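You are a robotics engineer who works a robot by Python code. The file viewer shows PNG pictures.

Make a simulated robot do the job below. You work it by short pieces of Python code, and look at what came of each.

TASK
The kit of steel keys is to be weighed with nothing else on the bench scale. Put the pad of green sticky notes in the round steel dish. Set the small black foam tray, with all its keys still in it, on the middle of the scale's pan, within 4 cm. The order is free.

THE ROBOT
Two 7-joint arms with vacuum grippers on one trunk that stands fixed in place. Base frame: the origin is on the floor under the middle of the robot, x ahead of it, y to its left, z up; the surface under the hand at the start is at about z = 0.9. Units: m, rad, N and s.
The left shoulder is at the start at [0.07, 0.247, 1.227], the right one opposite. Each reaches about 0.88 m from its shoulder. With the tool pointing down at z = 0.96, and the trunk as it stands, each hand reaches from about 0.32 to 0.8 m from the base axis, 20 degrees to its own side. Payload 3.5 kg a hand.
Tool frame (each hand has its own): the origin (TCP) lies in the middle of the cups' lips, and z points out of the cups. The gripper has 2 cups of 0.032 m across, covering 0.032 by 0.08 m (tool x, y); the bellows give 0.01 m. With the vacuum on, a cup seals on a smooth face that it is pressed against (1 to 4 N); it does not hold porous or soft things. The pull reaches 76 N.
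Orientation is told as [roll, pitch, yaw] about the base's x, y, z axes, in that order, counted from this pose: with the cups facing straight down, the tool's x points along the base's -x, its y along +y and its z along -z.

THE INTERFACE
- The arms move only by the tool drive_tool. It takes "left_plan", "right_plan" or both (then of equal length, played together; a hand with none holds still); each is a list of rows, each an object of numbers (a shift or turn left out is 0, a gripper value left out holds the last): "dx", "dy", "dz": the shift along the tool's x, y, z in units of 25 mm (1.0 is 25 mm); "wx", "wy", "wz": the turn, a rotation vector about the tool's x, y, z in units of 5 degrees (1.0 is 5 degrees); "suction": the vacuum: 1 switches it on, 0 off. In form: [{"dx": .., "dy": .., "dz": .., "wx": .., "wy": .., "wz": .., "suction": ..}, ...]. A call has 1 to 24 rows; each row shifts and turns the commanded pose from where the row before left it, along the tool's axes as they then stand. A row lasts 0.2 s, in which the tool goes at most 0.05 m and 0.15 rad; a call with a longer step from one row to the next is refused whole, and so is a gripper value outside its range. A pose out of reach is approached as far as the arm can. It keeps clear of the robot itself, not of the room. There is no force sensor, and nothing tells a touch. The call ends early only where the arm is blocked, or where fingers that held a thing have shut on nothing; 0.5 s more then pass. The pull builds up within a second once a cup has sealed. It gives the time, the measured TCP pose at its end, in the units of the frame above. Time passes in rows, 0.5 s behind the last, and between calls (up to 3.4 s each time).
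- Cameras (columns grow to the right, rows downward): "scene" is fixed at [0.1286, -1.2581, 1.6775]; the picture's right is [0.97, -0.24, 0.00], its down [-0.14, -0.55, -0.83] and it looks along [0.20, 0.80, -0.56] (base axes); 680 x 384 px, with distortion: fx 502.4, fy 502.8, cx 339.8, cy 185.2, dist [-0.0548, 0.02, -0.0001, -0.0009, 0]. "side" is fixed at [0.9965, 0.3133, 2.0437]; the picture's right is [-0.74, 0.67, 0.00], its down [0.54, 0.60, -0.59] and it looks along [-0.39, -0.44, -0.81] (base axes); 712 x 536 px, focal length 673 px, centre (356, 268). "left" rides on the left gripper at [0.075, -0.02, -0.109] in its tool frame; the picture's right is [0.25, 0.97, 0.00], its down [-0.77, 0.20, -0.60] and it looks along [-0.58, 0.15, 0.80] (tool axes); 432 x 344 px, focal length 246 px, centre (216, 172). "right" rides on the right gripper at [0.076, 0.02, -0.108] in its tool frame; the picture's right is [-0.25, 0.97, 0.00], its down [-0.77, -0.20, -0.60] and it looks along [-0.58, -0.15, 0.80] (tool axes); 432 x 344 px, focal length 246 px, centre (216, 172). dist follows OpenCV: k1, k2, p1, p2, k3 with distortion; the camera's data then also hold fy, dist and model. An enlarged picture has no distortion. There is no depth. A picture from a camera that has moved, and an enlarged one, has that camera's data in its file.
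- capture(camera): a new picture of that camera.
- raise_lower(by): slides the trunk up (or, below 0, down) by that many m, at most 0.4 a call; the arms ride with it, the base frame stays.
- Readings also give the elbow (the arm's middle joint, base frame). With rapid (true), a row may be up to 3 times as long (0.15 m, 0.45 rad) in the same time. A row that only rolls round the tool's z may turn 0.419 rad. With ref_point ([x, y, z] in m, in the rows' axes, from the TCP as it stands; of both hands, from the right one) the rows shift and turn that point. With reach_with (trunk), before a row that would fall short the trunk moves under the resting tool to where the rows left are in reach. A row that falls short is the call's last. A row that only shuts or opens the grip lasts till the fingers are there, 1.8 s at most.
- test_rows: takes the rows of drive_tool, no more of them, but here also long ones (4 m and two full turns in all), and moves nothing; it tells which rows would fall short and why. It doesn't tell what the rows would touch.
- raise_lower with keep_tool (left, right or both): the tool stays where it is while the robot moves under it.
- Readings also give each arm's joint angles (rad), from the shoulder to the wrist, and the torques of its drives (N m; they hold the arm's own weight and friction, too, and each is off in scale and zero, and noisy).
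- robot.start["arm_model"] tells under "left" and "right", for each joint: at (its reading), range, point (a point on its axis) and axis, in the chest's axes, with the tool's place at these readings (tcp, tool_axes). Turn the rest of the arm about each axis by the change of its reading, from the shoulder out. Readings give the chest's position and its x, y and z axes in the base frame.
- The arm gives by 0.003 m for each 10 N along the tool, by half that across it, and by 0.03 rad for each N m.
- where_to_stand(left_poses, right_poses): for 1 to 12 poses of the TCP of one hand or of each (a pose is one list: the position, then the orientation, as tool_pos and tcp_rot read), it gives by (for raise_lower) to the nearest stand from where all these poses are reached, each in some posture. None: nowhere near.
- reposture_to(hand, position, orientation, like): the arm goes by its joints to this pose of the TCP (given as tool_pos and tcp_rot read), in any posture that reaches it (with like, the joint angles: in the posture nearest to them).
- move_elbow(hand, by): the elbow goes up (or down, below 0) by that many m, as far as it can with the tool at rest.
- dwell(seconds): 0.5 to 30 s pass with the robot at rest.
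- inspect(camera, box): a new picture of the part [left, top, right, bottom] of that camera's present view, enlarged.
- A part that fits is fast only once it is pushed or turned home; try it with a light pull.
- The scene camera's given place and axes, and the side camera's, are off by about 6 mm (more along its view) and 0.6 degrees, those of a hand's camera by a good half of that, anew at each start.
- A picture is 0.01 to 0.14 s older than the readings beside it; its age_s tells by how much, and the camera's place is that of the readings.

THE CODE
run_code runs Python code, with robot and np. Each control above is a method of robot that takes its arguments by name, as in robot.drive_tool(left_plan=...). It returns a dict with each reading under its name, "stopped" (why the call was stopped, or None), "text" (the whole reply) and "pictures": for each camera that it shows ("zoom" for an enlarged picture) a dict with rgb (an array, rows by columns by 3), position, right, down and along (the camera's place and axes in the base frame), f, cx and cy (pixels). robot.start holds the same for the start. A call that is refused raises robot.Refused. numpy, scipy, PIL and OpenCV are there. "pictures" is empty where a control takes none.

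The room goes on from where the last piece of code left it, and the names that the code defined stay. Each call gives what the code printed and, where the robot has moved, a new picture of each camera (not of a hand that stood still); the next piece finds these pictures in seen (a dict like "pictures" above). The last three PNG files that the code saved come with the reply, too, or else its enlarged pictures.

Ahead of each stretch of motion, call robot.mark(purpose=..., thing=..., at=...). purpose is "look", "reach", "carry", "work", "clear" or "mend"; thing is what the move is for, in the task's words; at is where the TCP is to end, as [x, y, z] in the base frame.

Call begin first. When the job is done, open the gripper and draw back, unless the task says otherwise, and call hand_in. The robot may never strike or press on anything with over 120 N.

Request:
begin()

```text
The code runs in /workdir/runs/start0.
clock: 0.0
left_tool_pos: [0.4922, -0.0451, 1.2076]
left_tcp_rot: [0.0, 0.0, -0.001]
left_joint angles: [2.506, -0.141, 0.96, 1.447, 0.906, -1.005, 0.072]
left_joint torques: [14.13, 6.73, 3.35, -8.16, 0.17, -0.2, -0.08]
left_elbow: [0.2908, 0.1702, 1.5001]
right_tool_pos: [0.3676, -0.5203, 1.2286]
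right_tcp_rot: [-0.002, -0.001, 0.0]
right_joint angles: [2.513, -0.079, -1.381, 1.852, -1.14, -0.866, -0.309]
right_joint torques: [14.7, -5.05, -5.97, -5.95, 0.28, -0.03, 0.12]
right_elbow: [0.2851, -0.2513, 1.5115]
trunk travel left (down, up): [-0.723, 0.117]
chest position: [0.0004, 0.0006, 1.2275]
chest axes: [[1.0, 0.0002, -0.0001], [-0.0002, 1.0, 0.0002], [0.0001, -0.0002, 1.0]]
at 0 s; pictures: scene, right, left, side
```

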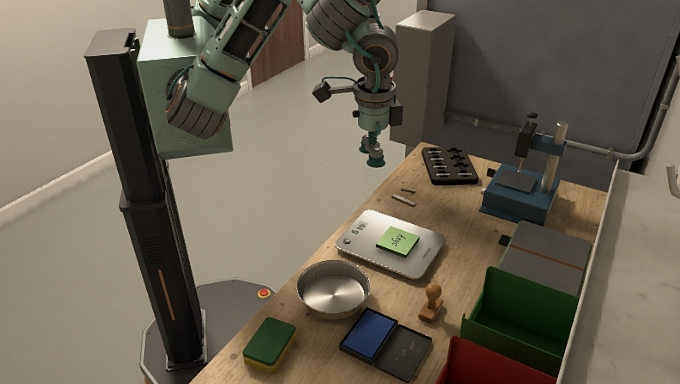

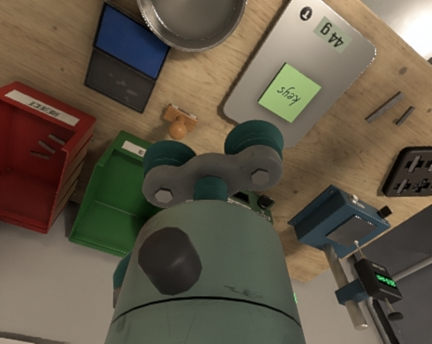

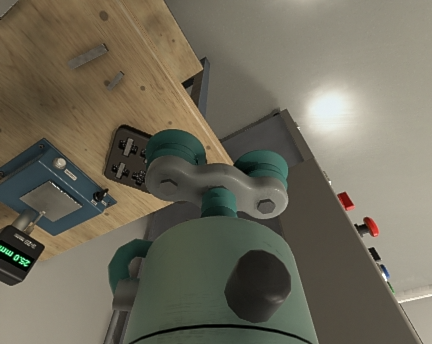

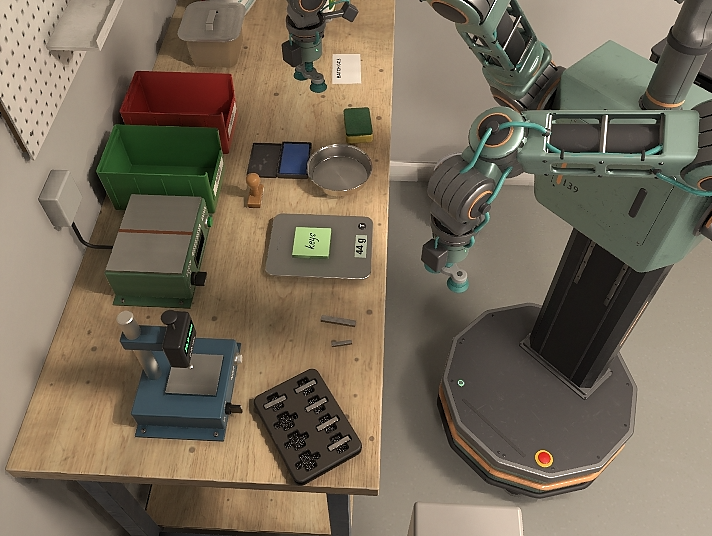

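```python
from PIL import Image
import json
def save(p,name):
    Image.fromarray(np.asarray(p['rgb']).astype(np.uint8)).save(name)
r=robot.inspect(camera='side',box=[240,355,380,495]); zt=r['pictures']['zoom']; save(zt,'a.png')
print({k:v for k,v in zt.items() if k!='rgb'}, zt['rgb'].shape)
r=robot.inspect(camera='scene',box=[405,135,495,195]); zt2=r['pictures']['zoom']; save(zt2,'b.png')
print({k:v for k,v in zt2.items() if k!='rgb'}, zt2['rgb'].shape)
r=robot.inspect(camera='side',box=[240,130,400,290]); zs=r['pictures']['zoom']; save(zs,'c.png')
print(r['text'])
print(robot.start.keys())
print(robot.start['arm_model'])
for k,p in robot.start['pictures'].items(): print(k,{k:v for k,v in p.items() if k!='rgb'})
```

```text
{'position': array([0.9965, 0.3133, 2.0437]), 'right': array([-0.7415,  0.671 ,  0.    ]), 'down': array([ 0.5429,  0.5999, -0.5877]), 'along': array([-0.3943, -0.4357, -0.8091]), 'f': 2575.2, 'cx': 532.1, 'cy': -333.1, 'age_s': 0.088} (536, 712, 3)
{'position': array([ 0.1286, -1.2581,  1.6775]), 'right': array([ 0.97 , -0.243,  0.   ]), 'down': array([-0.1366, -0.5453, -0.8271]), 'along': array([ 0.201 ,  0.8023, -0.5621]), 'f': 3208.7, 'cx': -367.2, 'cy': 322.1, 'age_s': 0.102} (385, 680, 3)
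3.35 times; it has an f, cx and cy of its own
dict_keys(['stopped', 'text', 'clock', 'left_tool_pos', 'left_tcp_rot', 'left_joint angles', 'left_joint torques', 'left_elbow', 'right_tool_pos', 'right_tcp_rot', 'right_joint angles', 'right_joint torques', 'right_elbow', 'trunk travel left (down, up)', 'chest position', 'chest axes', 'pictures', 'arm_model'])
{'left': {'at': [2.50577, -0.14067, 0.95941, 1.44653, 0.9053, -1.00531, 0.07208], 'range': [[-1.15192, 2.96706], [-0.40143, 2.56563], [-2.56563, 2.56563], [0.03491, 2.51327], [-1.46608, 1.46608], [-2.00713, 2.00713], [-3.00197, 3.00197]], 'point': [[0.0698, 0.1744, 0.0001], [0.0698, 0.2469, 0.0], [0.1328, 0.2319, 0.0854], [0.2921, 0.1716, 0.2712], [0.4274, -0.04, 0.2127], [0.4928, -0.0447, 0.1711], [0.4928, -0.0447, 0.1161]], 'axis': [[0.0, -1.0, 0.0002], [-0.8047, 0.0001, 0.5937], [-0.5878, 0.1401, -0.7967], [0.7067, 0.5682, -0.4215], [0.5345, -0.0385, 0.8443], [-0.0717, -0.9974, -0.0001], [0.0001, -0.0001, 1.0]], 'slides': [False, False, False, False, False, False, False], 'tcp': [0.4928, -0.0447, -0.0189], 'tool_axes': [[-1.0, -0.0003, 0.0001], [-0.0003, 1.0, 0.0001], [-0.0001, 0.0001, -1.0]]}, 'right': {'at': [2.51362, -0.07819, -1.38108, 1.85127, -1.14005, -0.86638, -0.30805], 'range': [[-1.15192, 2.96706], [-0.40143, 2.56563], [-2.56563, 2.56563], [0.03491, 2.51327], [-1.46608, 1.46608], [-2.00713, 2.00713], [-3.00197, 3.00197]], 'point': [[0.0698, -0.174, 0.0001], [0.0698, -0.2465, 0.0001], [0.1326, -0.2381, 0.0866], [0.2852, -0.249, 0.2868], [0.3115, -0.5015, 0.2414], [0.3679, -0.5195, 0.1911], [0.3679, -0.5195, 0.1361]], 'axis': [[0.0, -1.0, 0.0002], [0.8093, -0.0001, -0.5874], [0.5856, 0.0783, 0.8068], [0.7861, 0.1879, -0.5888], [-0.6174, 0.1958, -0.7619], [-0.3029, -0.953, 0.0006], [-0.0003, -0.0005, -1.0]],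 'slides': [False, False, False, False, False, False, False], 'tcp': [0.3678, -0.5196, 0.0011], 'tool_axes': [[-1.0, -0.0003, 0.0003], [-0.0003, 1.0, -0.0005], [-0.0003, -0.0005, -1.0]]}}
scene {'position': array([ 0.1286, -1.2581,  1.6775]), 'right': array([ 0.97 , -0.243,  0.   ]), 'down': array([-0.1366, -0.5453, -0.8271]), 'along': array([ 0.201 ,  0.8023, -0.5621]), 'f': 502.4, 'cx': 339.8, 'cy': 185.2, 'fy': 502.8, 'dist': array([-0.0548,  0.02  , -0.0001, -0.0009,  0.    ]), 'model': 'radial', 'age_s': 0.102}
right {'position': array([ 0.2926, -0.5007,  1.337 ]), 'right': array([2.521e-01, 9.677e-01, 6.000e-04]), 'down': array([ 0.7713, -0.2014,  0.6038]), 'along': array([ 0.5844, -0.1517, -0.7972]), 'f': 246.2, 'cx': 216.0, 'cy': 172.0, 'age_s': 0.081}
left {'position': array([ 0.4192, -0.0646,  1.3168]), 'right': array([-0.2528,  0.9676,  0.0022]), 'down': array([0.7713, 0.2002, 0.6042]), 'along': array([ 0.5842,  0.1543, -0.7968]), 'f': 246.2, 'cx': 216.0, 'cy': 172.0, 'age_s': 0.09}
side {'position': array([0.9965, 0.3133, 2.0437]), 'right': array([-0.7415,  0.671 ,  0.    ]), 'down': array([ 0.5429,  0.5999, -0.5877]), 'along': array([-0.3943, -0.4357, -0.8091]), 'f': 672.6, 'cx': 356.0, 'cy': 268.0, 'age_s': 0.088}
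at 0 s; pictures: a.png, b.png, c.png
```

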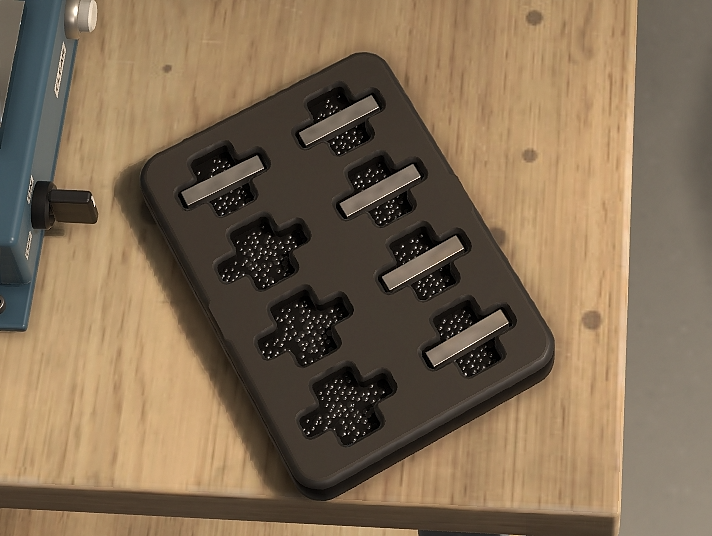

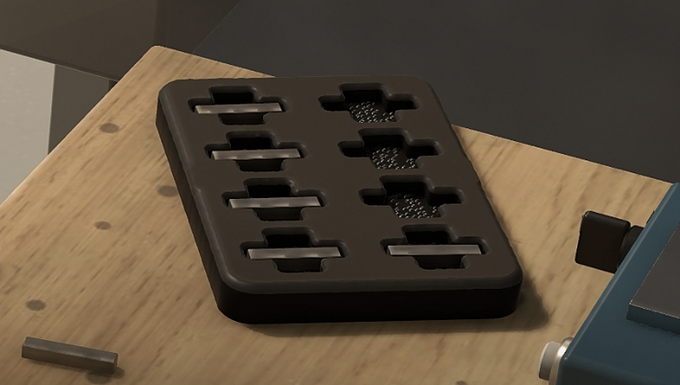

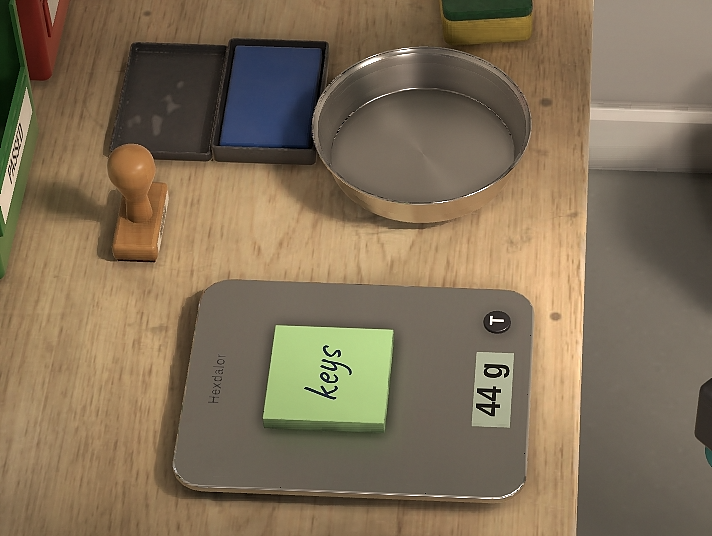

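```python
r=robot.inspect(camera='scene',box=[285,195,455,325]); zs2=r['pictures']['zoom']; save(zs2,'a.png')
print({k:v for k,v in zs2.items() if k!='rgb'}, zs2['rgb'].shape)
r=robot.inspect(camera='right',box=[120,0,400,170]); zr=r['pictures']['zoom']; save(zr,'b.png')
print({k:v for k,v in zr.items() if k!='rgb'}, zr['rgb'].shape)
r=robot.inspect(camera='left',box=[50,20,230,210]); zl=r['pictures']['zoom']; save(zl,'c.png')
print({k:v for k,v in zl.items() if k!='rgb'}, zl['rgb'].shape)
```

```text
{'position': array([ 0.1286, -1.2581,  1.6775]), 'right': array([ 0.97 , -0.243,  0.   ]), 'down': array([-0.1366, -0.5453, -0.8271]), 'along': array([ 0.201 ,  0.8023, -0.5621]), 'f': 1477.6, 'cx': 250.0, 'cy': -29.0, 'age_s': 0.102} (385, 680, 3)
{'position': array([ 0.2926, -0.5007,  1.337 ]), 'right': array([2.521e-01, 9.677e-01, 6.000e-04]), 'down': array([ 0.7713, -0.2014,  0.6038]), 'along': array([ 0.5844, -0.1517, -0.7972]), 'f': 379.8, 'cx': 148.1, 'cy': 265.4, 'age_s': 0.081} (344, 432, 3)
{'position': array([ 0.4192, -0.0646,  1.3168]), 'right': array([-0.2528,  0.9676,  0.0022]), 'down': array([0.7713, 0.2002, 0.6042]), 'along': array([ 0.5842,  0.1543, -0.7968]), 'f': 445.7, 'cx': 353.6, 'cy': 275.2, 'age_s': 0.09} (344, 432, 3)
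at 0 s; pictures: a.png, b.png, c.png
```

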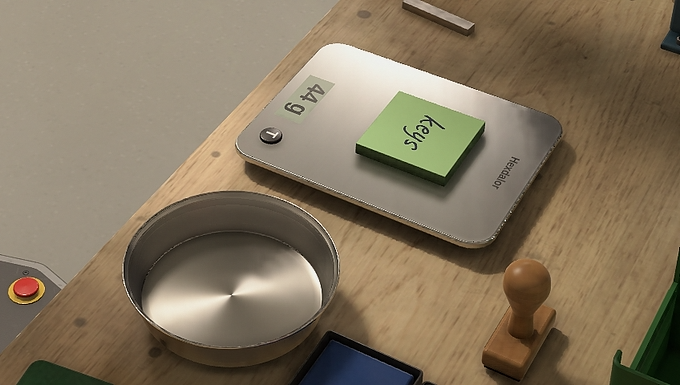

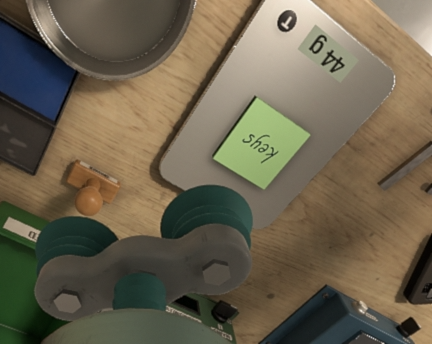

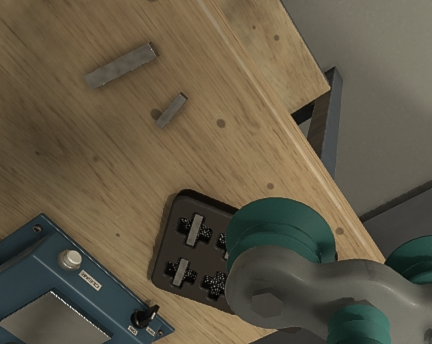

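```python
def ray(p,uv):
    d=p['right']*(uv[0]-p['cx'])/p['f']+p['down']*(uv[1]-p['cy'])/p.get('fy',p['f'])+p['along']
    return np.array(p['position']),d/np.linalg.norm(d)
def tri(*obs):
    A=np.zeros((3,3));b=np.zeros(3);rs=[]
    for p,uv in obs:
        o,d=ray(p,uv);M=np.eye(3)-np.outer(d,d);A+=M;b+=M@o;rs.append((o,M))
    x=np.linalg.solve(A,b)
    return x,[round(float(np.linalg.norm(M@(x-o))),4) for o,M in rs]
def onz(p,uv,z):
    o,d=ray(p,uv);return o+d*(z-o[2])/d[2]
def proj(p,X):
    v=np.array(X)-p['position'];z=v@p['along']
    return np.array([p['cx']+p['f']*(v@p['right'])/z,p['cy']+p['f']*(v@p['down'])/z])
np.set_printoptions(precision=4,suppress=True)
print('pad')
for a,b,c in [((275,324),(446,177),(213,157)),((394,330),(356,143),(256,96)),((385,424),(399,91),(311,136)),((263,419),(485,122),(265,190))]:
    print(tri((zs,a),(zs2,b)),tri((zs,a),(zs2,b),(zr,c)),tri((zs,a),(zr,c)))
print('T',tri((zs,(497,321)),(zs2,(270,134))),tri((zs,(497,321)),(zs2,(270,134)),(zr,(287,20))))
print('dish centre',tri((zs,(421,153)),(zs2,(232,295))))
print('knots',tri((zs,(555,316)),(zs2,(215,154))),tri((zs,(545,102)),(zs2,(79,322))))
print('knots',tri((zt,(592,320)),(zt2,(110,128))),tri((zt,(530,156)),(zt2,(103,225))),tri((zt,(535,17)),(zt2,(35,305))))
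print('knots',tri((zt,(592,320)),(zt2,(110,128)),(zl,(340,231))),tri((zt,(530,156)),(zt2,(103,225)),(zl,(270,186))),tri((zt,(535,17)),(zt2,(35,305)),(zl,(221,123))))
print('keys')
for a,b in [((339,120),(293,253)),((380,191),(274,202)),((424,263),(256,154)),((467,337),(238,107)),((222,181),(434,249))]:
    print(tri((zt,a),(zt2,b)))
print(tri((zt,(339,120)),(zl,(195,230))),tri((zt,(222,181)),(zl,(180,272))))
```

```text
pad
(array([ 0.4739, -0.4695,  0.9117]), [0.007, 0.007]) (array([ 0.4731, -0.4696,  0.911 ]), [0.0064, 0.0077, 0.0014]) (array([ 0.4692, -0.4679,  0.9127]), [0.0023, 0.0023])
(array([ 0.4196, -0.4138,  0.9109]), [0.0069, 0.0069]) (array([ 0.4187, -0.4146,  0.9103]), [0.0066, 0.0072, 0.0014]) (array([ 0.4151, -0.4136,  0.9109]), [0.003, 0.003])
(array([ 0.4736, -0.3601,  0.9108]), [0.0068, 0.0068]) (array([ 0.4741, -0.3599,  0.9112]), [0.0072, 0.0066, 0.0009]) (array([ 0.4711, -0.3583,  0.9141]), [0.0036, 0.0036])
(array([ 0.5276, -0.415 ,  0.9108]), [0.0067, 0.0067]) (array([ 0.5281, -0.4147,  0.9112]), [0.0069, 0.0066, 0.0008]) (array([ 0.5248, -0.4127,  0.9143]), [0.0032, 0.0032])
T (array([ 0.3598, -0.3785,  0.9032]), [0.0058, 0.0058]) (array([ 0.359 , -0.3788,  0.9029]), [0.0054, 0.0063, 0.0013])
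dish centre (array([ 0.2915, -0.5319,  0.8942]), [0.0059, 0.0059])
knots (array([ 0.3166, -0.368 ,  0.8825]), [0.0058, 0.0058]) (array([ 0.1834, -0.5187,  0.8812]), [0.0052, 0.0052])
knots (array([ 0.6713, -0.0142,  0.8834]), [0.007, 0.007]) (array([ 0.6366, -0.0958,  0.8834]), [0.0068, 0.0068]) (array([ 0.5835, -0.1507,  0.8835]), [0.0068, 0.0068])
knots (array([ 0.6735, -0.0131,  0.8859]), [0.0082, 0.0067, 0.0043]) (array([ 0.6387, -0.0957,  0.8857]), [0.0084, 0.0059, 0.0041]) (array([ 0.5855, -0.1506,  0.8853]), [0.0083, 0.0057, 0.0037])
keys
(array([ 0.698 , -0.1659,  0.9019]), [0.0066, 0.0066])
(array([ 0.7072, -0.124 ,  0.9019]), [0.0065, 0.0065])
(array([ 0.7157, -0.0825,  0.9019]), [0.0069, 0.0069])
(array([ 0.7244, -0.0414,  0.9026]), [0.0065, 0.0065])
(array([ 0.7598, -0.1789,  0.9021]), [0.0065, 0.0065])
(array([ 0.6962, -0.1599,  0.916 ]), [0.0028, 0.0028]) (array([ 0.7571, -0.1736,  0.9149]), [0.0032, 0.0032])
at 0 s; pictures: none, as the robot has not moved
```

```python
S=robot.start
P0=S['pictures']
LT=np.array(S['left_tool_pos']);RT=np.array(S['right_tool_pos'])
for c in ['scene','side']:
    print(c,proj(P0[c],LT),proj(P0[c],RT))
def zoom(cam,u,v,k=6):
    H,W=P0[cam]['rgb'].shape[:2]
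    w=W/k;h=H/k
    l=int(np.clip(u-w/2,0,W-w-1));t=int(np.clip(v-h/2,0,H-h-1))
    return robot.inspect(camera=cam,box=[l,t,int(l+w+1),int(t+h+1)])['pictures']['zoom']
import cv2
def draw(p,polys,name,scale=1,col=(255,0,0)):
    im=np.ascontiguousarray(np.asarray(p['rgb']).astype(np.uint8))
    if scale!=1: im=cv2.resize(im,None,fx=scale,fy=scale,interpolation=cv2.INTER_CUBIC)
    for poly in polys:
        pts=np.array([(proj(p,X))*scale-0.5 for X in poly])
        cv2.polylines(im,[np.round(pts*16).astype(np.int32)],True,col,1,cv2.LINE_AA,4)
    Image.fromarray(im).save(name)
def circ(c,r,n=48): 
    t=np.linspace(0,2*np.pi,n,endpoint=False);return np.array(c)+r*np.c_[np.cos(t),np.sin(t),0*t]
def cups(T): return [circ(T+np.array([0,s*0.024,0]),0.016) for s in(-1,1)]
g1=zoom('scene',372,150);draw(g1,cups(RT),'a.png')
g2=zoom('side',310,75);draw(g2,cups(RT),'b.png')
g3=zoom('side',450,270);draw(g3,cups(LT),'c.png')
```

```text
scene [362.0111  61.5701] [369.3846 149.3432]
side [443.0197 269.6871] [306.7641  76.134 ]
at 0 s; pictures: a.png, b.png, c.png
```

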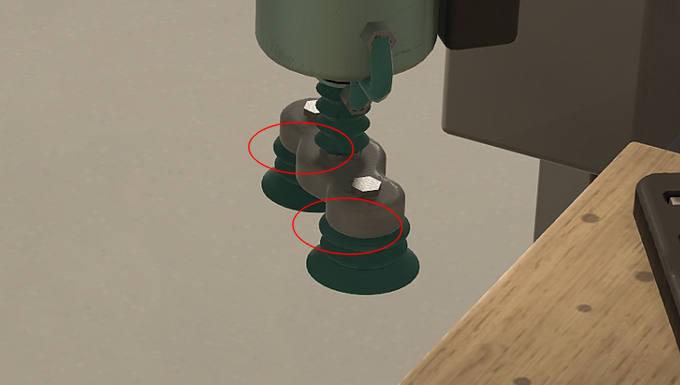

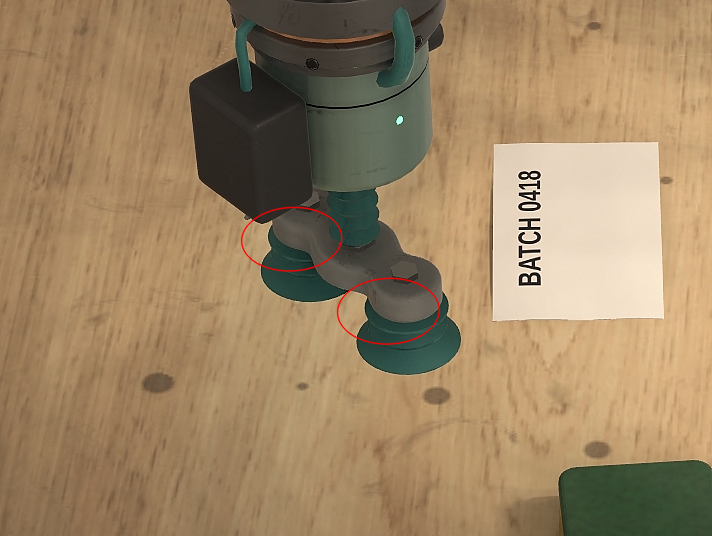

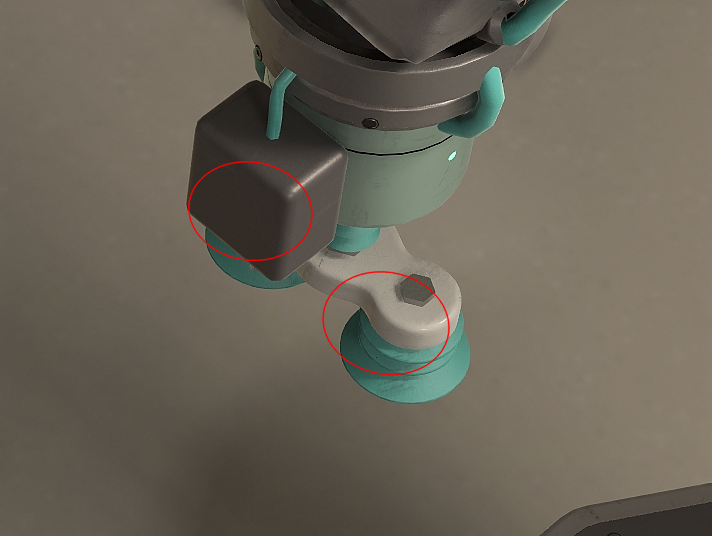

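```python
h1=robot.inspect(camera='left',box=[130,110,300,245])['pictures']['zoom'];draw(h1,cups(LT),'a.png',2)
h2=robot.inspect(camera='right',box=[130,110,300,245])['pictures']['zoom'];draw(h2,cups(RT),'b.png',2)
draw(P0['side'],[],'c.png',2)
```

```text
at 0 s; pictures: a.png, b.png, c.png
```

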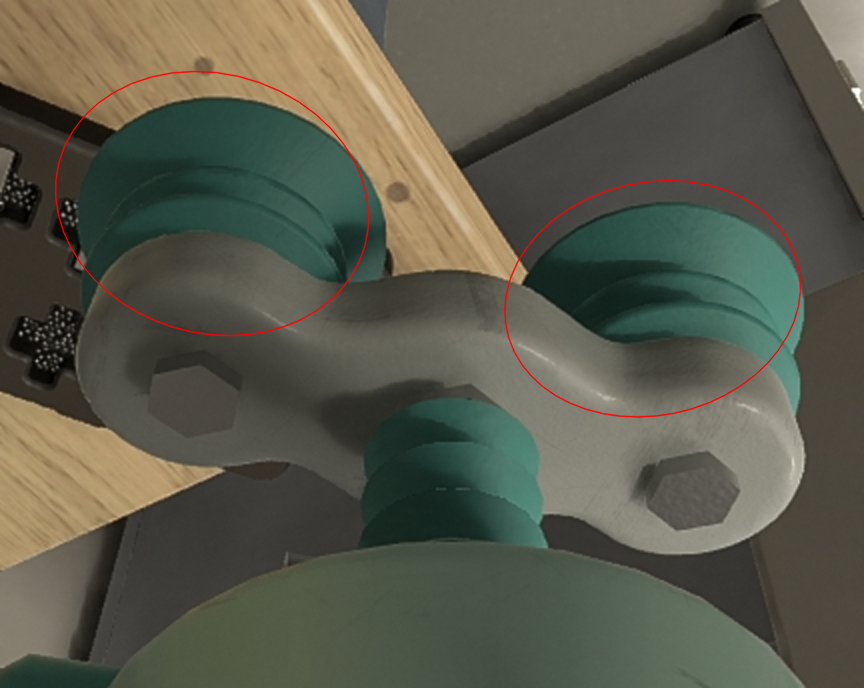

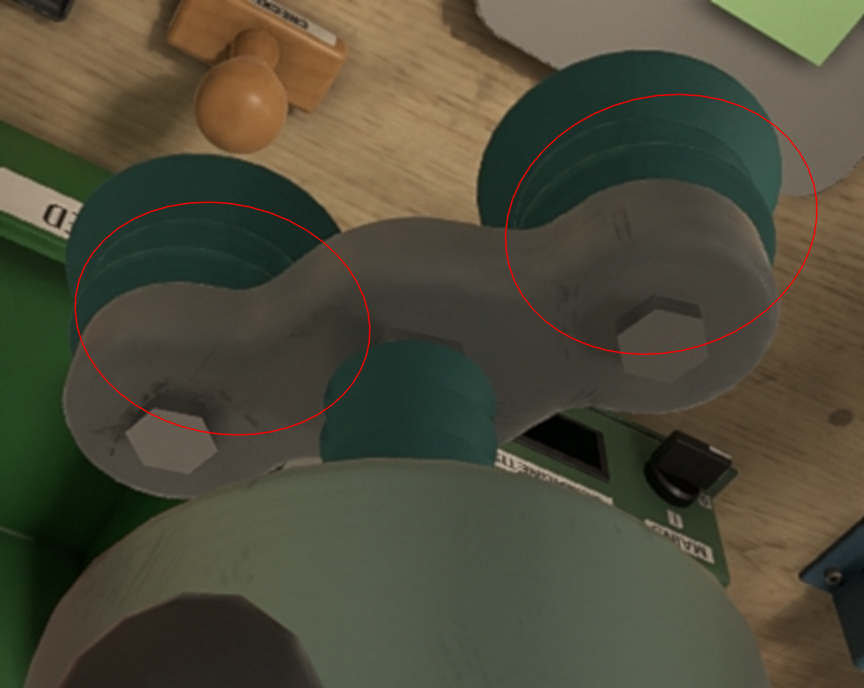

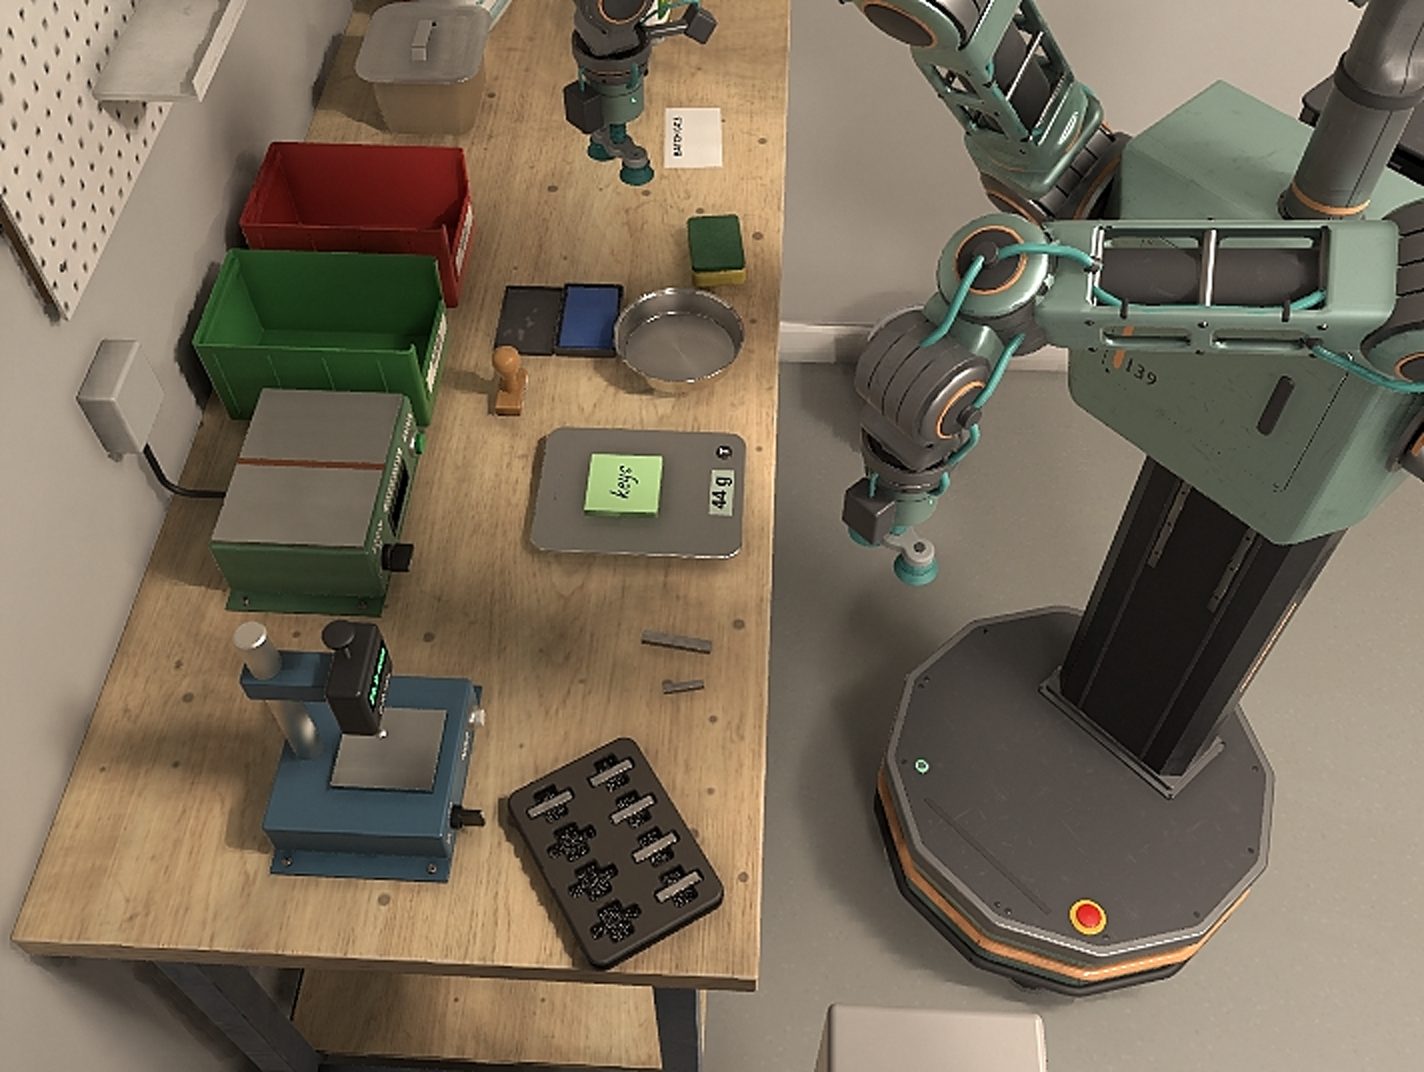

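```python
from scipy.optimize import least_squares
from scipy.spatial.transform import Rotation as Rot
from scipy import ndimage as ndi
# knots found in the side picture (2x coords)
kn=[(742,877),(713,720),(738,624),(428,637),(384,899),(764,449),(757,320),(757,236),(762,141),(552,188),(669,683)]
KN=[onz(P0['side'],(u/2,v/2),0.883) for u,v in kn]
def projd(p,X):
    v=np.array(X)-p['position'];z=v@p['along'];x=(v@p['right'])/z;y=(v@p['down'])/z
    if 'dist' in p:
        k1,k2,p1,p2,k3=p['dist'];r2=x*x+y*y;s=1+k1*r2+k2*r2*r2
        x,y=x*s+2*p1*x*y+p2*(r2+2*x*x),y*s+p1*(r2+2*y*y)+2*p2*x*y
    return np.array([p['cx']+p['f']*x,p['cy']+p.get('fy',p['f'])*y])
KZ={}
for i,X in enumerate(KN):
    for c in P0:
        u,v=projd(P0[c],X);H,W=P0[c]['rgb'].shape[:2]
        if 0<u<W and 0<v<H: KZ[i,c]=zoom(c,u,v)
tiles=[];KO={}
for c in P0:
    row=[]
    for i,X in enumerate(KN):
        t=np.zeros((160,160,3),np.uint8)
        if (i,c) in KZ:
            p=KZ[i,c];u,v=np.round(proj(p,X)).astype(int)
            t=np.array(Image.fromarray(p['rgb']).crop((u-80,v-80,u+80,v+80)));KO[i,c]=(u-80,v-80)
        cv2.putText(t,f'{c}{i}',(2,12),0,0.45,(255,255,255));t[0]=255;t[:,0]=255
        row.append(t)
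    tiles.append(row)
Image.fromarray(np.vstack([np.hstack(r[:6]) for r in tiles])).save('a.png')
Image.fromarray(np.vstack([np.hstack(r[6:]) for r in tiles])).save('b.png')
```

```text
at 0 s; pictures: a.png, b.png
```

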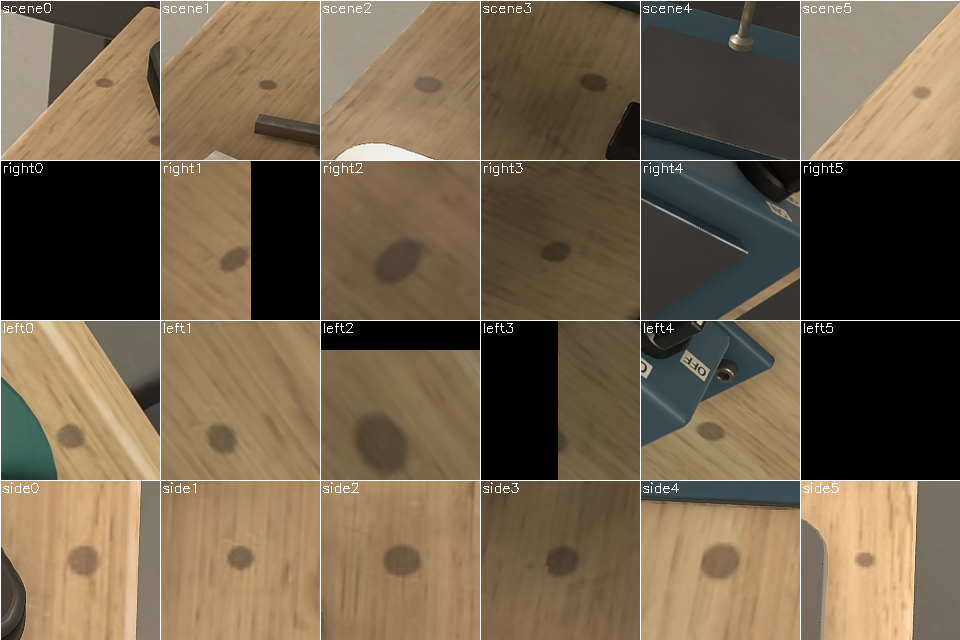

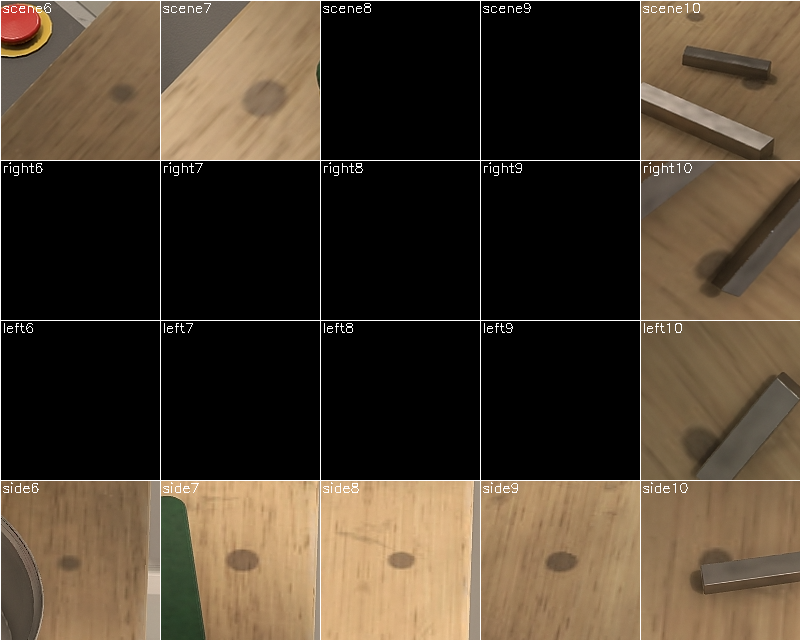

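```python
cams=['scene','right','left','side']
man={(0,'scene'):(104,83),(1,'scene'):(268,85),(2,'scene'):(428,84.5),(3,'scene'):(594,82.5),(5,'scene'):(921.5,92.5),
(1,'right'):(234,259),(2,'right'):(398,261),(3,'right'):(556,251.5),
(0,'left'):(70.5,436),(1,'left'):(221.5,438.5),(2,'left'):(381,443),(4,'left'):(710.5,431),
(0,'side'):(83,560.5),(1,'side'):(240.5,558),(2,'side'):(402,560.5),(3,'side'):(562,561.5),(4,'side'):(720.5,561.5),(5,'side'):(865,560),
(6,'scene'):(122.5,93),(7,'scene'):(264.5,98),(6,'side'):(69.5,563.5),(7,'side'):(242.5,560)}
OBS=[] # (point id, cam, pic, uv, sigma px)
for (i,c),(u,v) in man.items():
    OBS.append((f'k{i}',c,KZ[i,c],(KO[i,c][0]+u%160,KO[i,c][1]+v%160),1.0 if c in('scene','side') else 2.0))
for j,(a,b,c) in enumerate([((275,324),(446,177),(213,157)),((394,330),(356,143),(256,96)),((385,424),(399,91),(311,136)),((263,419),(485,122),(265,190))]):
    OBS+=[(f'pad{j}','side',zs,a,1),(f'pad{j}','scene',zs2,b,1),(f'pad{j}','right',zr,c,1)]
OBS+=[('T','side',zs,(497,321),1),('T','scene',zs2,(270,134),1),('T','right',zr,(287,20),1)]
for j,(a,b) in enumerate([((339,120),(293,253)),((380,191),(274,202)),((424,263),(256,154)),((467,337),(238,107)),((222,181),(434,249))]):
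    OBS+=[(f'key{j}','side',zt,a,1.5),(f'key{j}','scene',zt2,b,1.5)]
OBS+=[('key0','left',zl,(195,230),1),('key4','left',zl,(180,272),1)]
Y=np.array([0,1.,0])
FIX=[('scene',g1,RT,-1,(363,265.7)),('scene',g1,RT,1,(315.8,185.5)),('side',g2,RT,1,(408.7,341)),('side',g2,RT,-1,(311.7,269.7)),('side',g3,LT,1,(405.3,350.5)),('side',g3,LT,-1,(268.5,238.5))]
RIM=[('left',h1,LT,-1,[(80,200),(100,146),(150,108),(220,97),(290,115),(350,160),(381,215),(386,250)]),
('left',h1,LT,1,[(524,284),(560,243),(610,212),(670,203),(730,215),(780,252),(803,305)]),
('right',h2,RT,-1,[(66,262),(85,205),(130,167),(195,153),(260,167),(310,198),(341,233)]),
('right',h2,RT,1,[(477,195),(495,128),(550,75),(640,50),(710,66),(760,108),(781,165)])]
def corr(p,d):
    M=np.c_[p['right'],p['down'],p['along']];U,_,Vt=np.linalg.svd(M);M=U@Vt
    q=dict(p);q['position']=p['position']+M@d[:3];M2=M@Rot.from_rotvec(d[3:]).as_matrix()
    q['right'],q['down'],q['along']=M2.T;return q
def BA():
    ids=sorted({o[0] for o in OBS})
    X0=[tri(*[(o[2],o[3]) for o in OBS if o[0]==i])[0] for i in ids]
    def res(x):
        D={c:x[6*k:6*k+6] for k,c in enumerate(cams)};zt_,hs,rc=x[24:27];X=dict(zip(ids,x[27:].reshape(-1,3)))
        r=[]
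        for c in cams:
            s=1 if c in('scene','side') else .55
            r+=list(D[c]/(s*np.array([.006,.006,.01,.0105,.0105,.0105])))
        for i,c,p,uv,s in OBS: r+=list((proj(corr(p,D[c]),X[i])-uv)/s)
        for i in ids:
            if i[0]=='k' and i[1].isdigit(): r.append((X[i][2]-zt_)/.0002)
        for c,p,T,s,uv in FIX: r+=list((proj(corr(p,D[c]),T+s*hs*Y)-uv)/2.0)
        for c,p,T,s,pts in RIM:
            q=corr(p,D[c])
            for u,v in pts: r.append((np.linalg.norm(onz(q,(u/2,v/2),T[2])-(T+s*hs*Y))-rc)/.0004)
        r+=[(hs-.024)/.001,(rc-.016)/.001]
        return np.array(r)
    sol=least_squares(res,np.r_[np.zeros(24),.883,.024,.016,np.ravel(X0)],x_scale=.01)
    x=sol.x
    cov=np.linalg.inv(sol.jac.T@sol.jac);sd=np.sqrt(np.diag(cov))
    print('cost',2*sol.cost,len(sol.fun)-len(x),'table,hs,rc',x[24:27],sd[24:27],'max',np.abs(sol.fun).max())
    return {c:x[6*k:6*k+6] for k,c in enumerate(cams)},dict(zip(ids,x[27:].reshape(-1,3))),dict(zip(ids,sd[27:].reshape(-1,3))),x[24]
D,X,SD,ZT=BA()
for c in D: print(c,D[c])
for i in X: print(i,X[i],SD[i])
```

```text
cost 30.309764472230643 92 table,hs,rc [0.8998 0.0241 0.0163] [0.0011 0.0002 0.0002] max 1.4551631105160254
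scene [-0.0014 -0.0079  0.0061  0.0046 -0.0034  0.0017]
right [ 0.0025  0.0045 -0.0064 -0.0066  0.0003 -0.0029]
left [-0.0008 -0.002  -0.0049  0.0002 -0.0023 -0.004 ]
side [-0.0012 -0.0012 -0.0018  0.0057 -0.0037 -0.0004]
T [ 0.3594 -0.3803  0.9202] [0.0007 0.0008 0.0011]
k0 [ 0.668  -0.0167  0.8998] [0.0008 0.0008 0.0011]
k1 [ 0.5817 -0.1525  0.8998] [0.0007 0.0007 0.0011]
k2 [ 0.4901 -0.2155  0.8998] [0.0006 0.0007 0.0011]
k3 [ 0.7312 -0.4123  0.8998] [0.0007 0.0008 0.0011]
k4 [ 0.9172 -0.2137  0.8998] [0.0012 0.0009 0.0011]
k5 [ 0.3172 -0.3697  0.8998] [0.0007 0.0008 0.001 ]
k6 [ 0.1855 -0.5197  0.8998] [0.0009 0.0009 0.0011]
k7 [ 0.078  -0.6266  0.8998] [0.0012 0.001  0.0011]
key0 [ 0.6949 -0.1666  0.9178] [0.0009 0.0008 0.0012]
key1 [ 0.7039 -0.1252  0.9179] [0.0009 0.0009 0.0013]
key2 [ 0.7124 -0.084   0.918 ] [0.001  0.0009 0.0014]
key3 [ 0.721  -0.0432  0.9188] [0.001  0.0009 0.0014]
key4 [ 0.7561 -0.1794  0.918 ] [0.0009 0.0008 0.0013]
pad0 [ 0.4724 -0.4694  0.9281] [0.0007 0.0008 0.0011]
pad1 [ 0.4184 -0.415   0.9274] [0.0007 0.0008 0.0011]
pad2 [ 0.4727 -0.3609  0.9276] [0.0007 0.0007 0.0011]
pad3 [ 0.5263 -0.4149  0.9275] [0.0007 0.0008 0.0011]
at 0 s; pictures: none, as the robot has not moved
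```

```python
def rect(p,c,z,half,res=0.00025,yaw=0):
    n=int(2*half/res);a=(np.arange(n)+.5-n/2)*res
    U,V=np.meshgrid(a,-a)
    Xw=c[0]+np.cos(yaw)*U-np.sin(yaw)*V;Yw=c[1]+np.sin(yaw)*U+np.cos(yaw)*V
    v=np.dstack([Xw,Yw,np.full_like(U,z)])-p['position'];d=v@p['along']
    mx=p['cx']+p['f']*(v@p['right'])/d-.5;my=p['cy']+p['f']*(v@p['down'])/d-.5
    return cv2.remap(np.ascontiguousarray(p['rgb']),mx.astype(np.float32),my.astype(np.float32),cv2.INTER_CUBIC)
def gam(im,g=0.6): return (255*(im/255.)**g).astype(np.uint8)
ztc=corr(zt,D['side']);zt2c=corr(zt2,D['scene']);zsc=corr(zs,D['side']);zs2c=corr(zs2,D['scene'])
ax=X['key3']-X['key0'];yawT=np.arctan2(-ax[0],ax[1]);cT=(X['key3']+X['key4'])/2
print(np.degrees(yawT),cT)
Image.fromarray(gam(rect(ztc,cT,0.920,0.11,yaw=yawT))).save('a.png')
Image.fromarray(gam(rect(zt2c,cT,0.920,0.11,yaw=yawT))).save('b.png')
Image.fromarray(np.hstack([rect(zsc,(0.39,-0.45),0.918,0.22,0.0005),rect(zs2c,(0.39,-0.45),0.918,0.22,0.0005)])).save('c.png')
```

```text
-11.938843975726245 [ 0.7385 -0.1113  0.9184]
at 0 s; pictures: a.png, b.png, c.png
```

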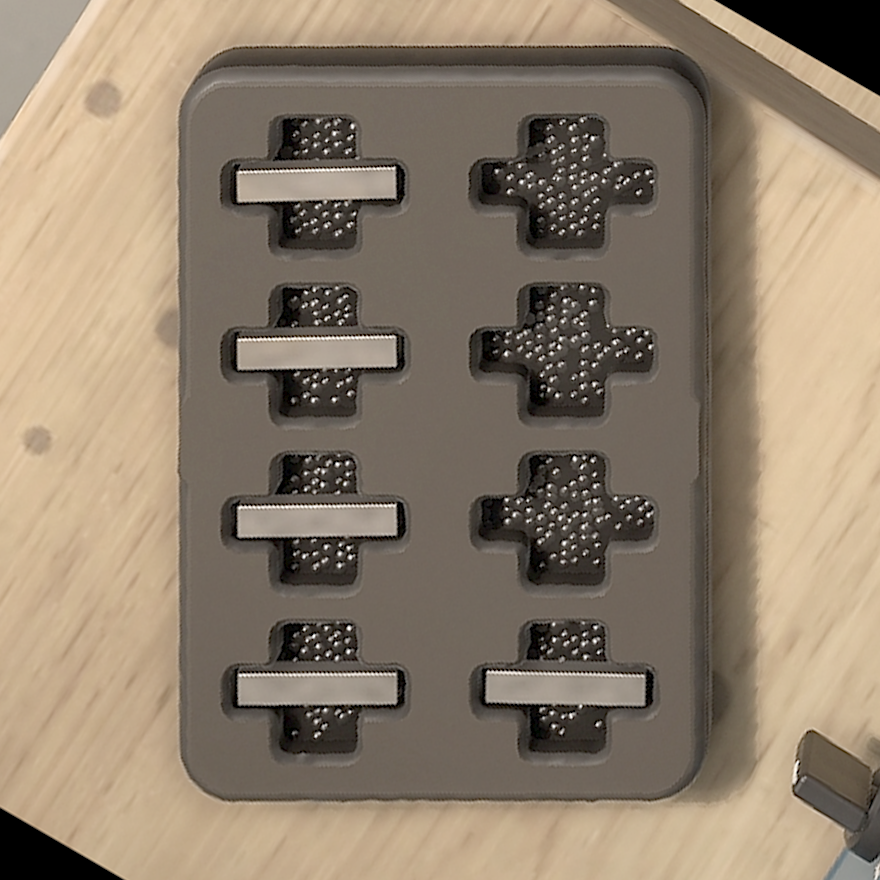

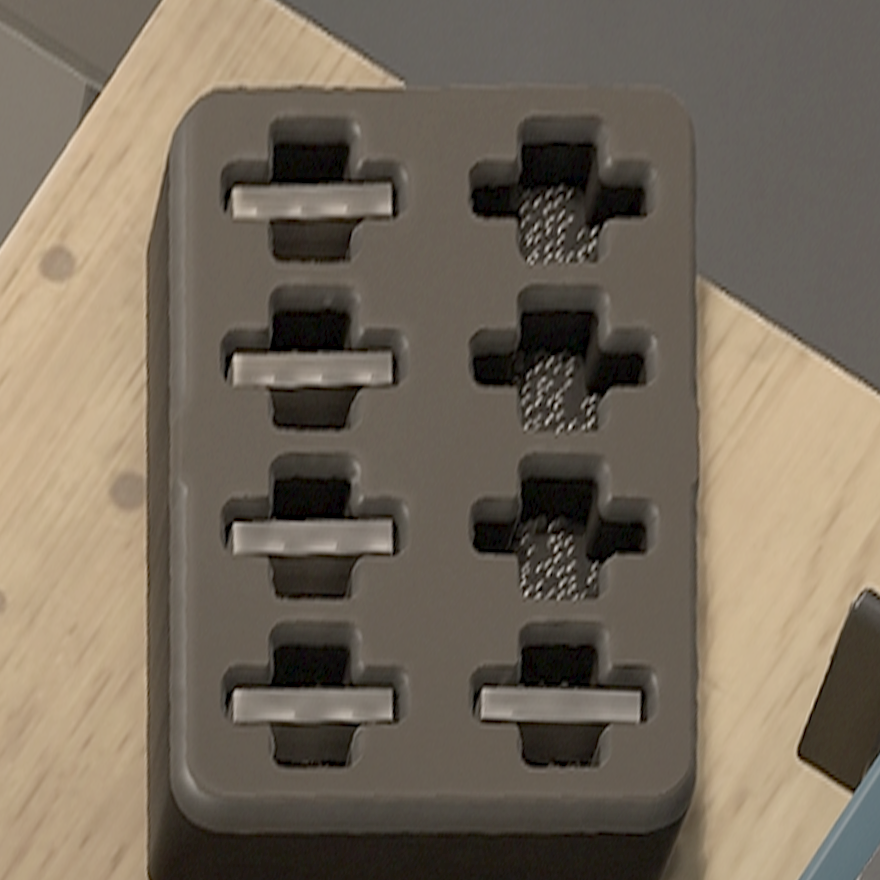

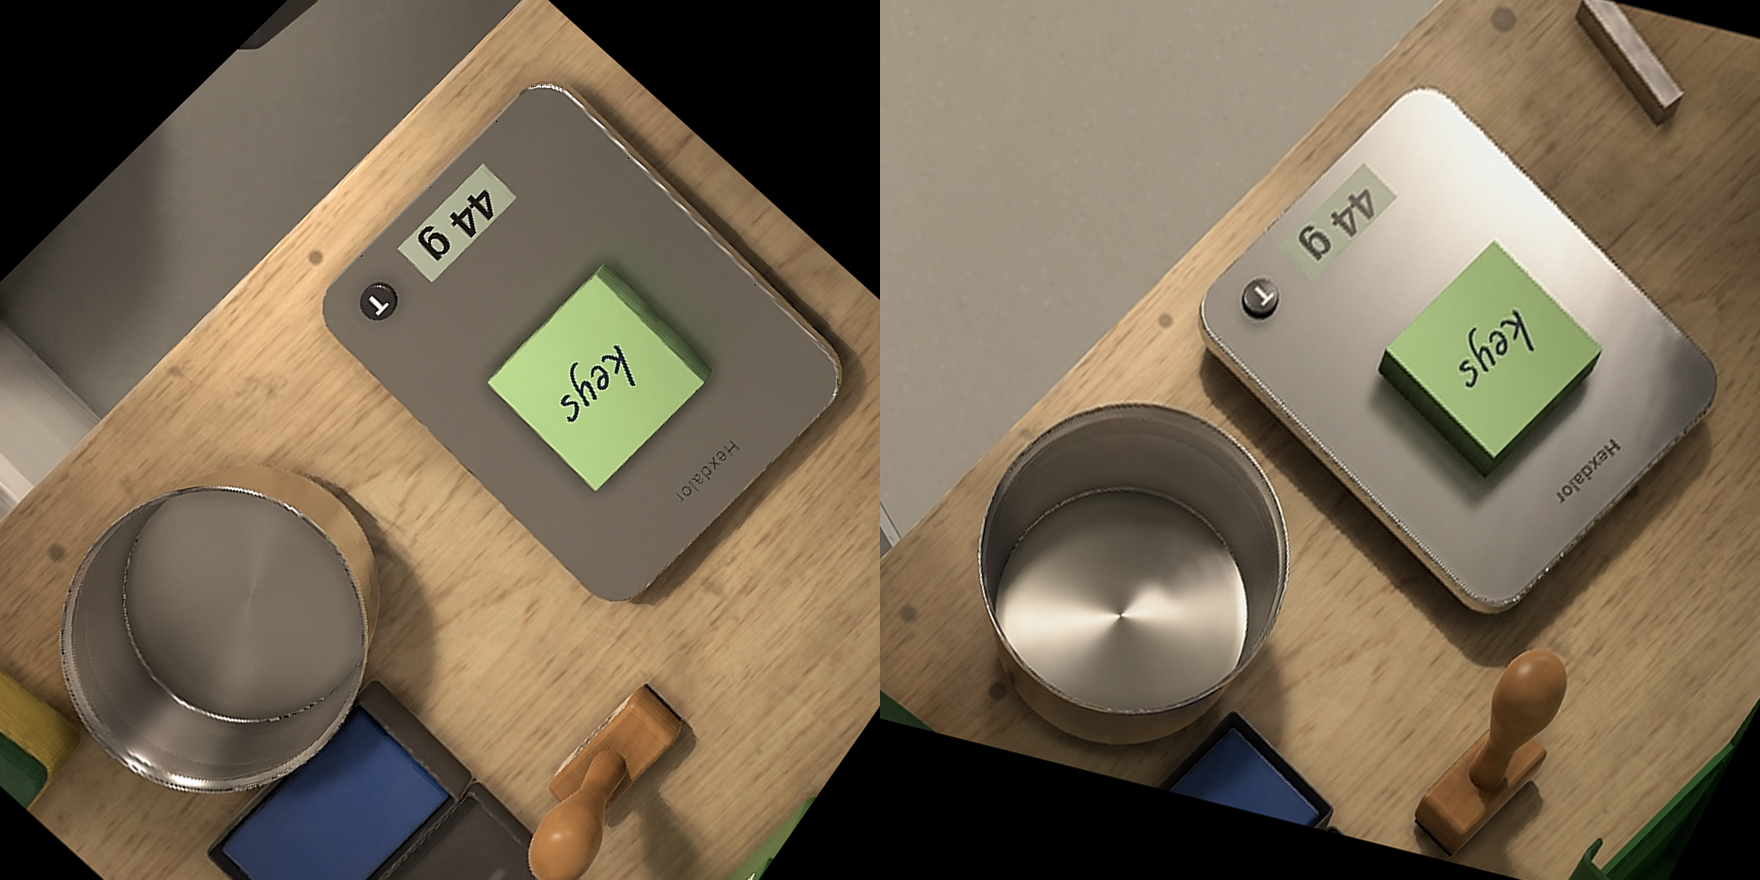

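```python
d1=corr(zoom('side',340,168),D['side']);d2=corr(zoom('scene',333,289,5),D['scene'])
d3=corr(robot.inspect(camera='right',box=[130,0,255,100])['pictures']['zoom'],D['right'])
draw(d1,[],'a.png');draw(d2,[],'b.png');draw(d3,[],'c.png',2)
```

```text
at 0 s; pictures: a.png, b.png, c.png
```

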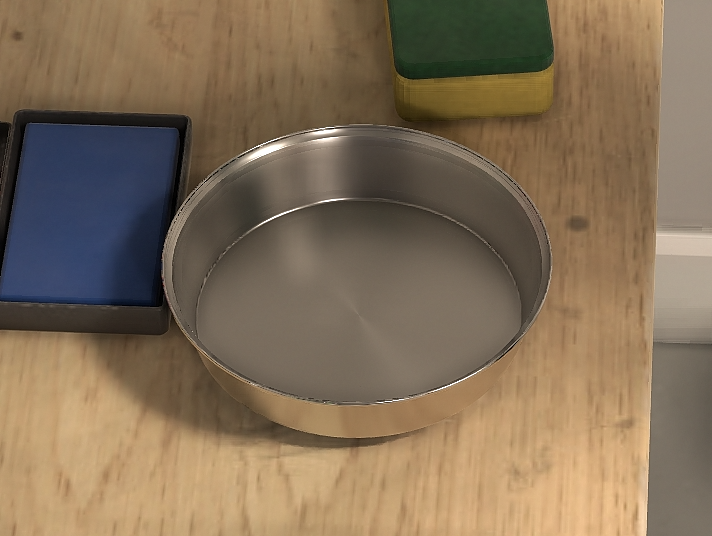

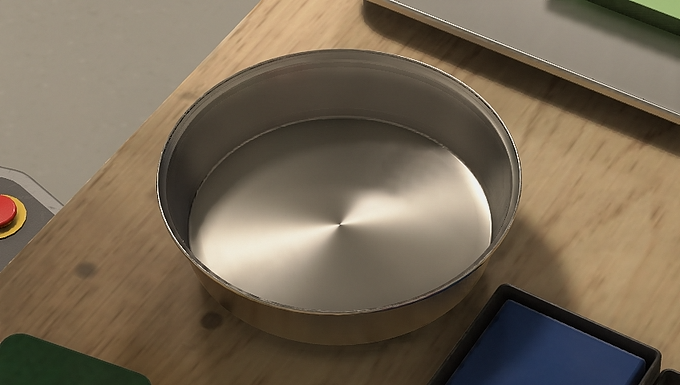

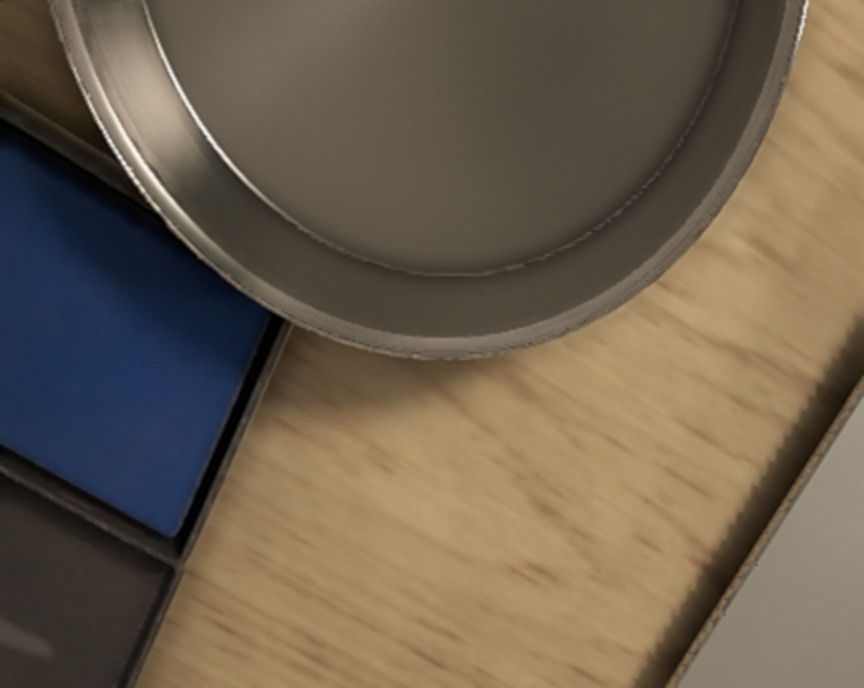

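```python
e1=corr(zoom('side',190,375,3.5),D['side']);e2=corr(zoom('scene',510,170,3),D['scene'])
draw(e1,[],'a.png');draw(e2,[],'b.png')
```

```text
at 0 s; pictures: a.png, b.png
```

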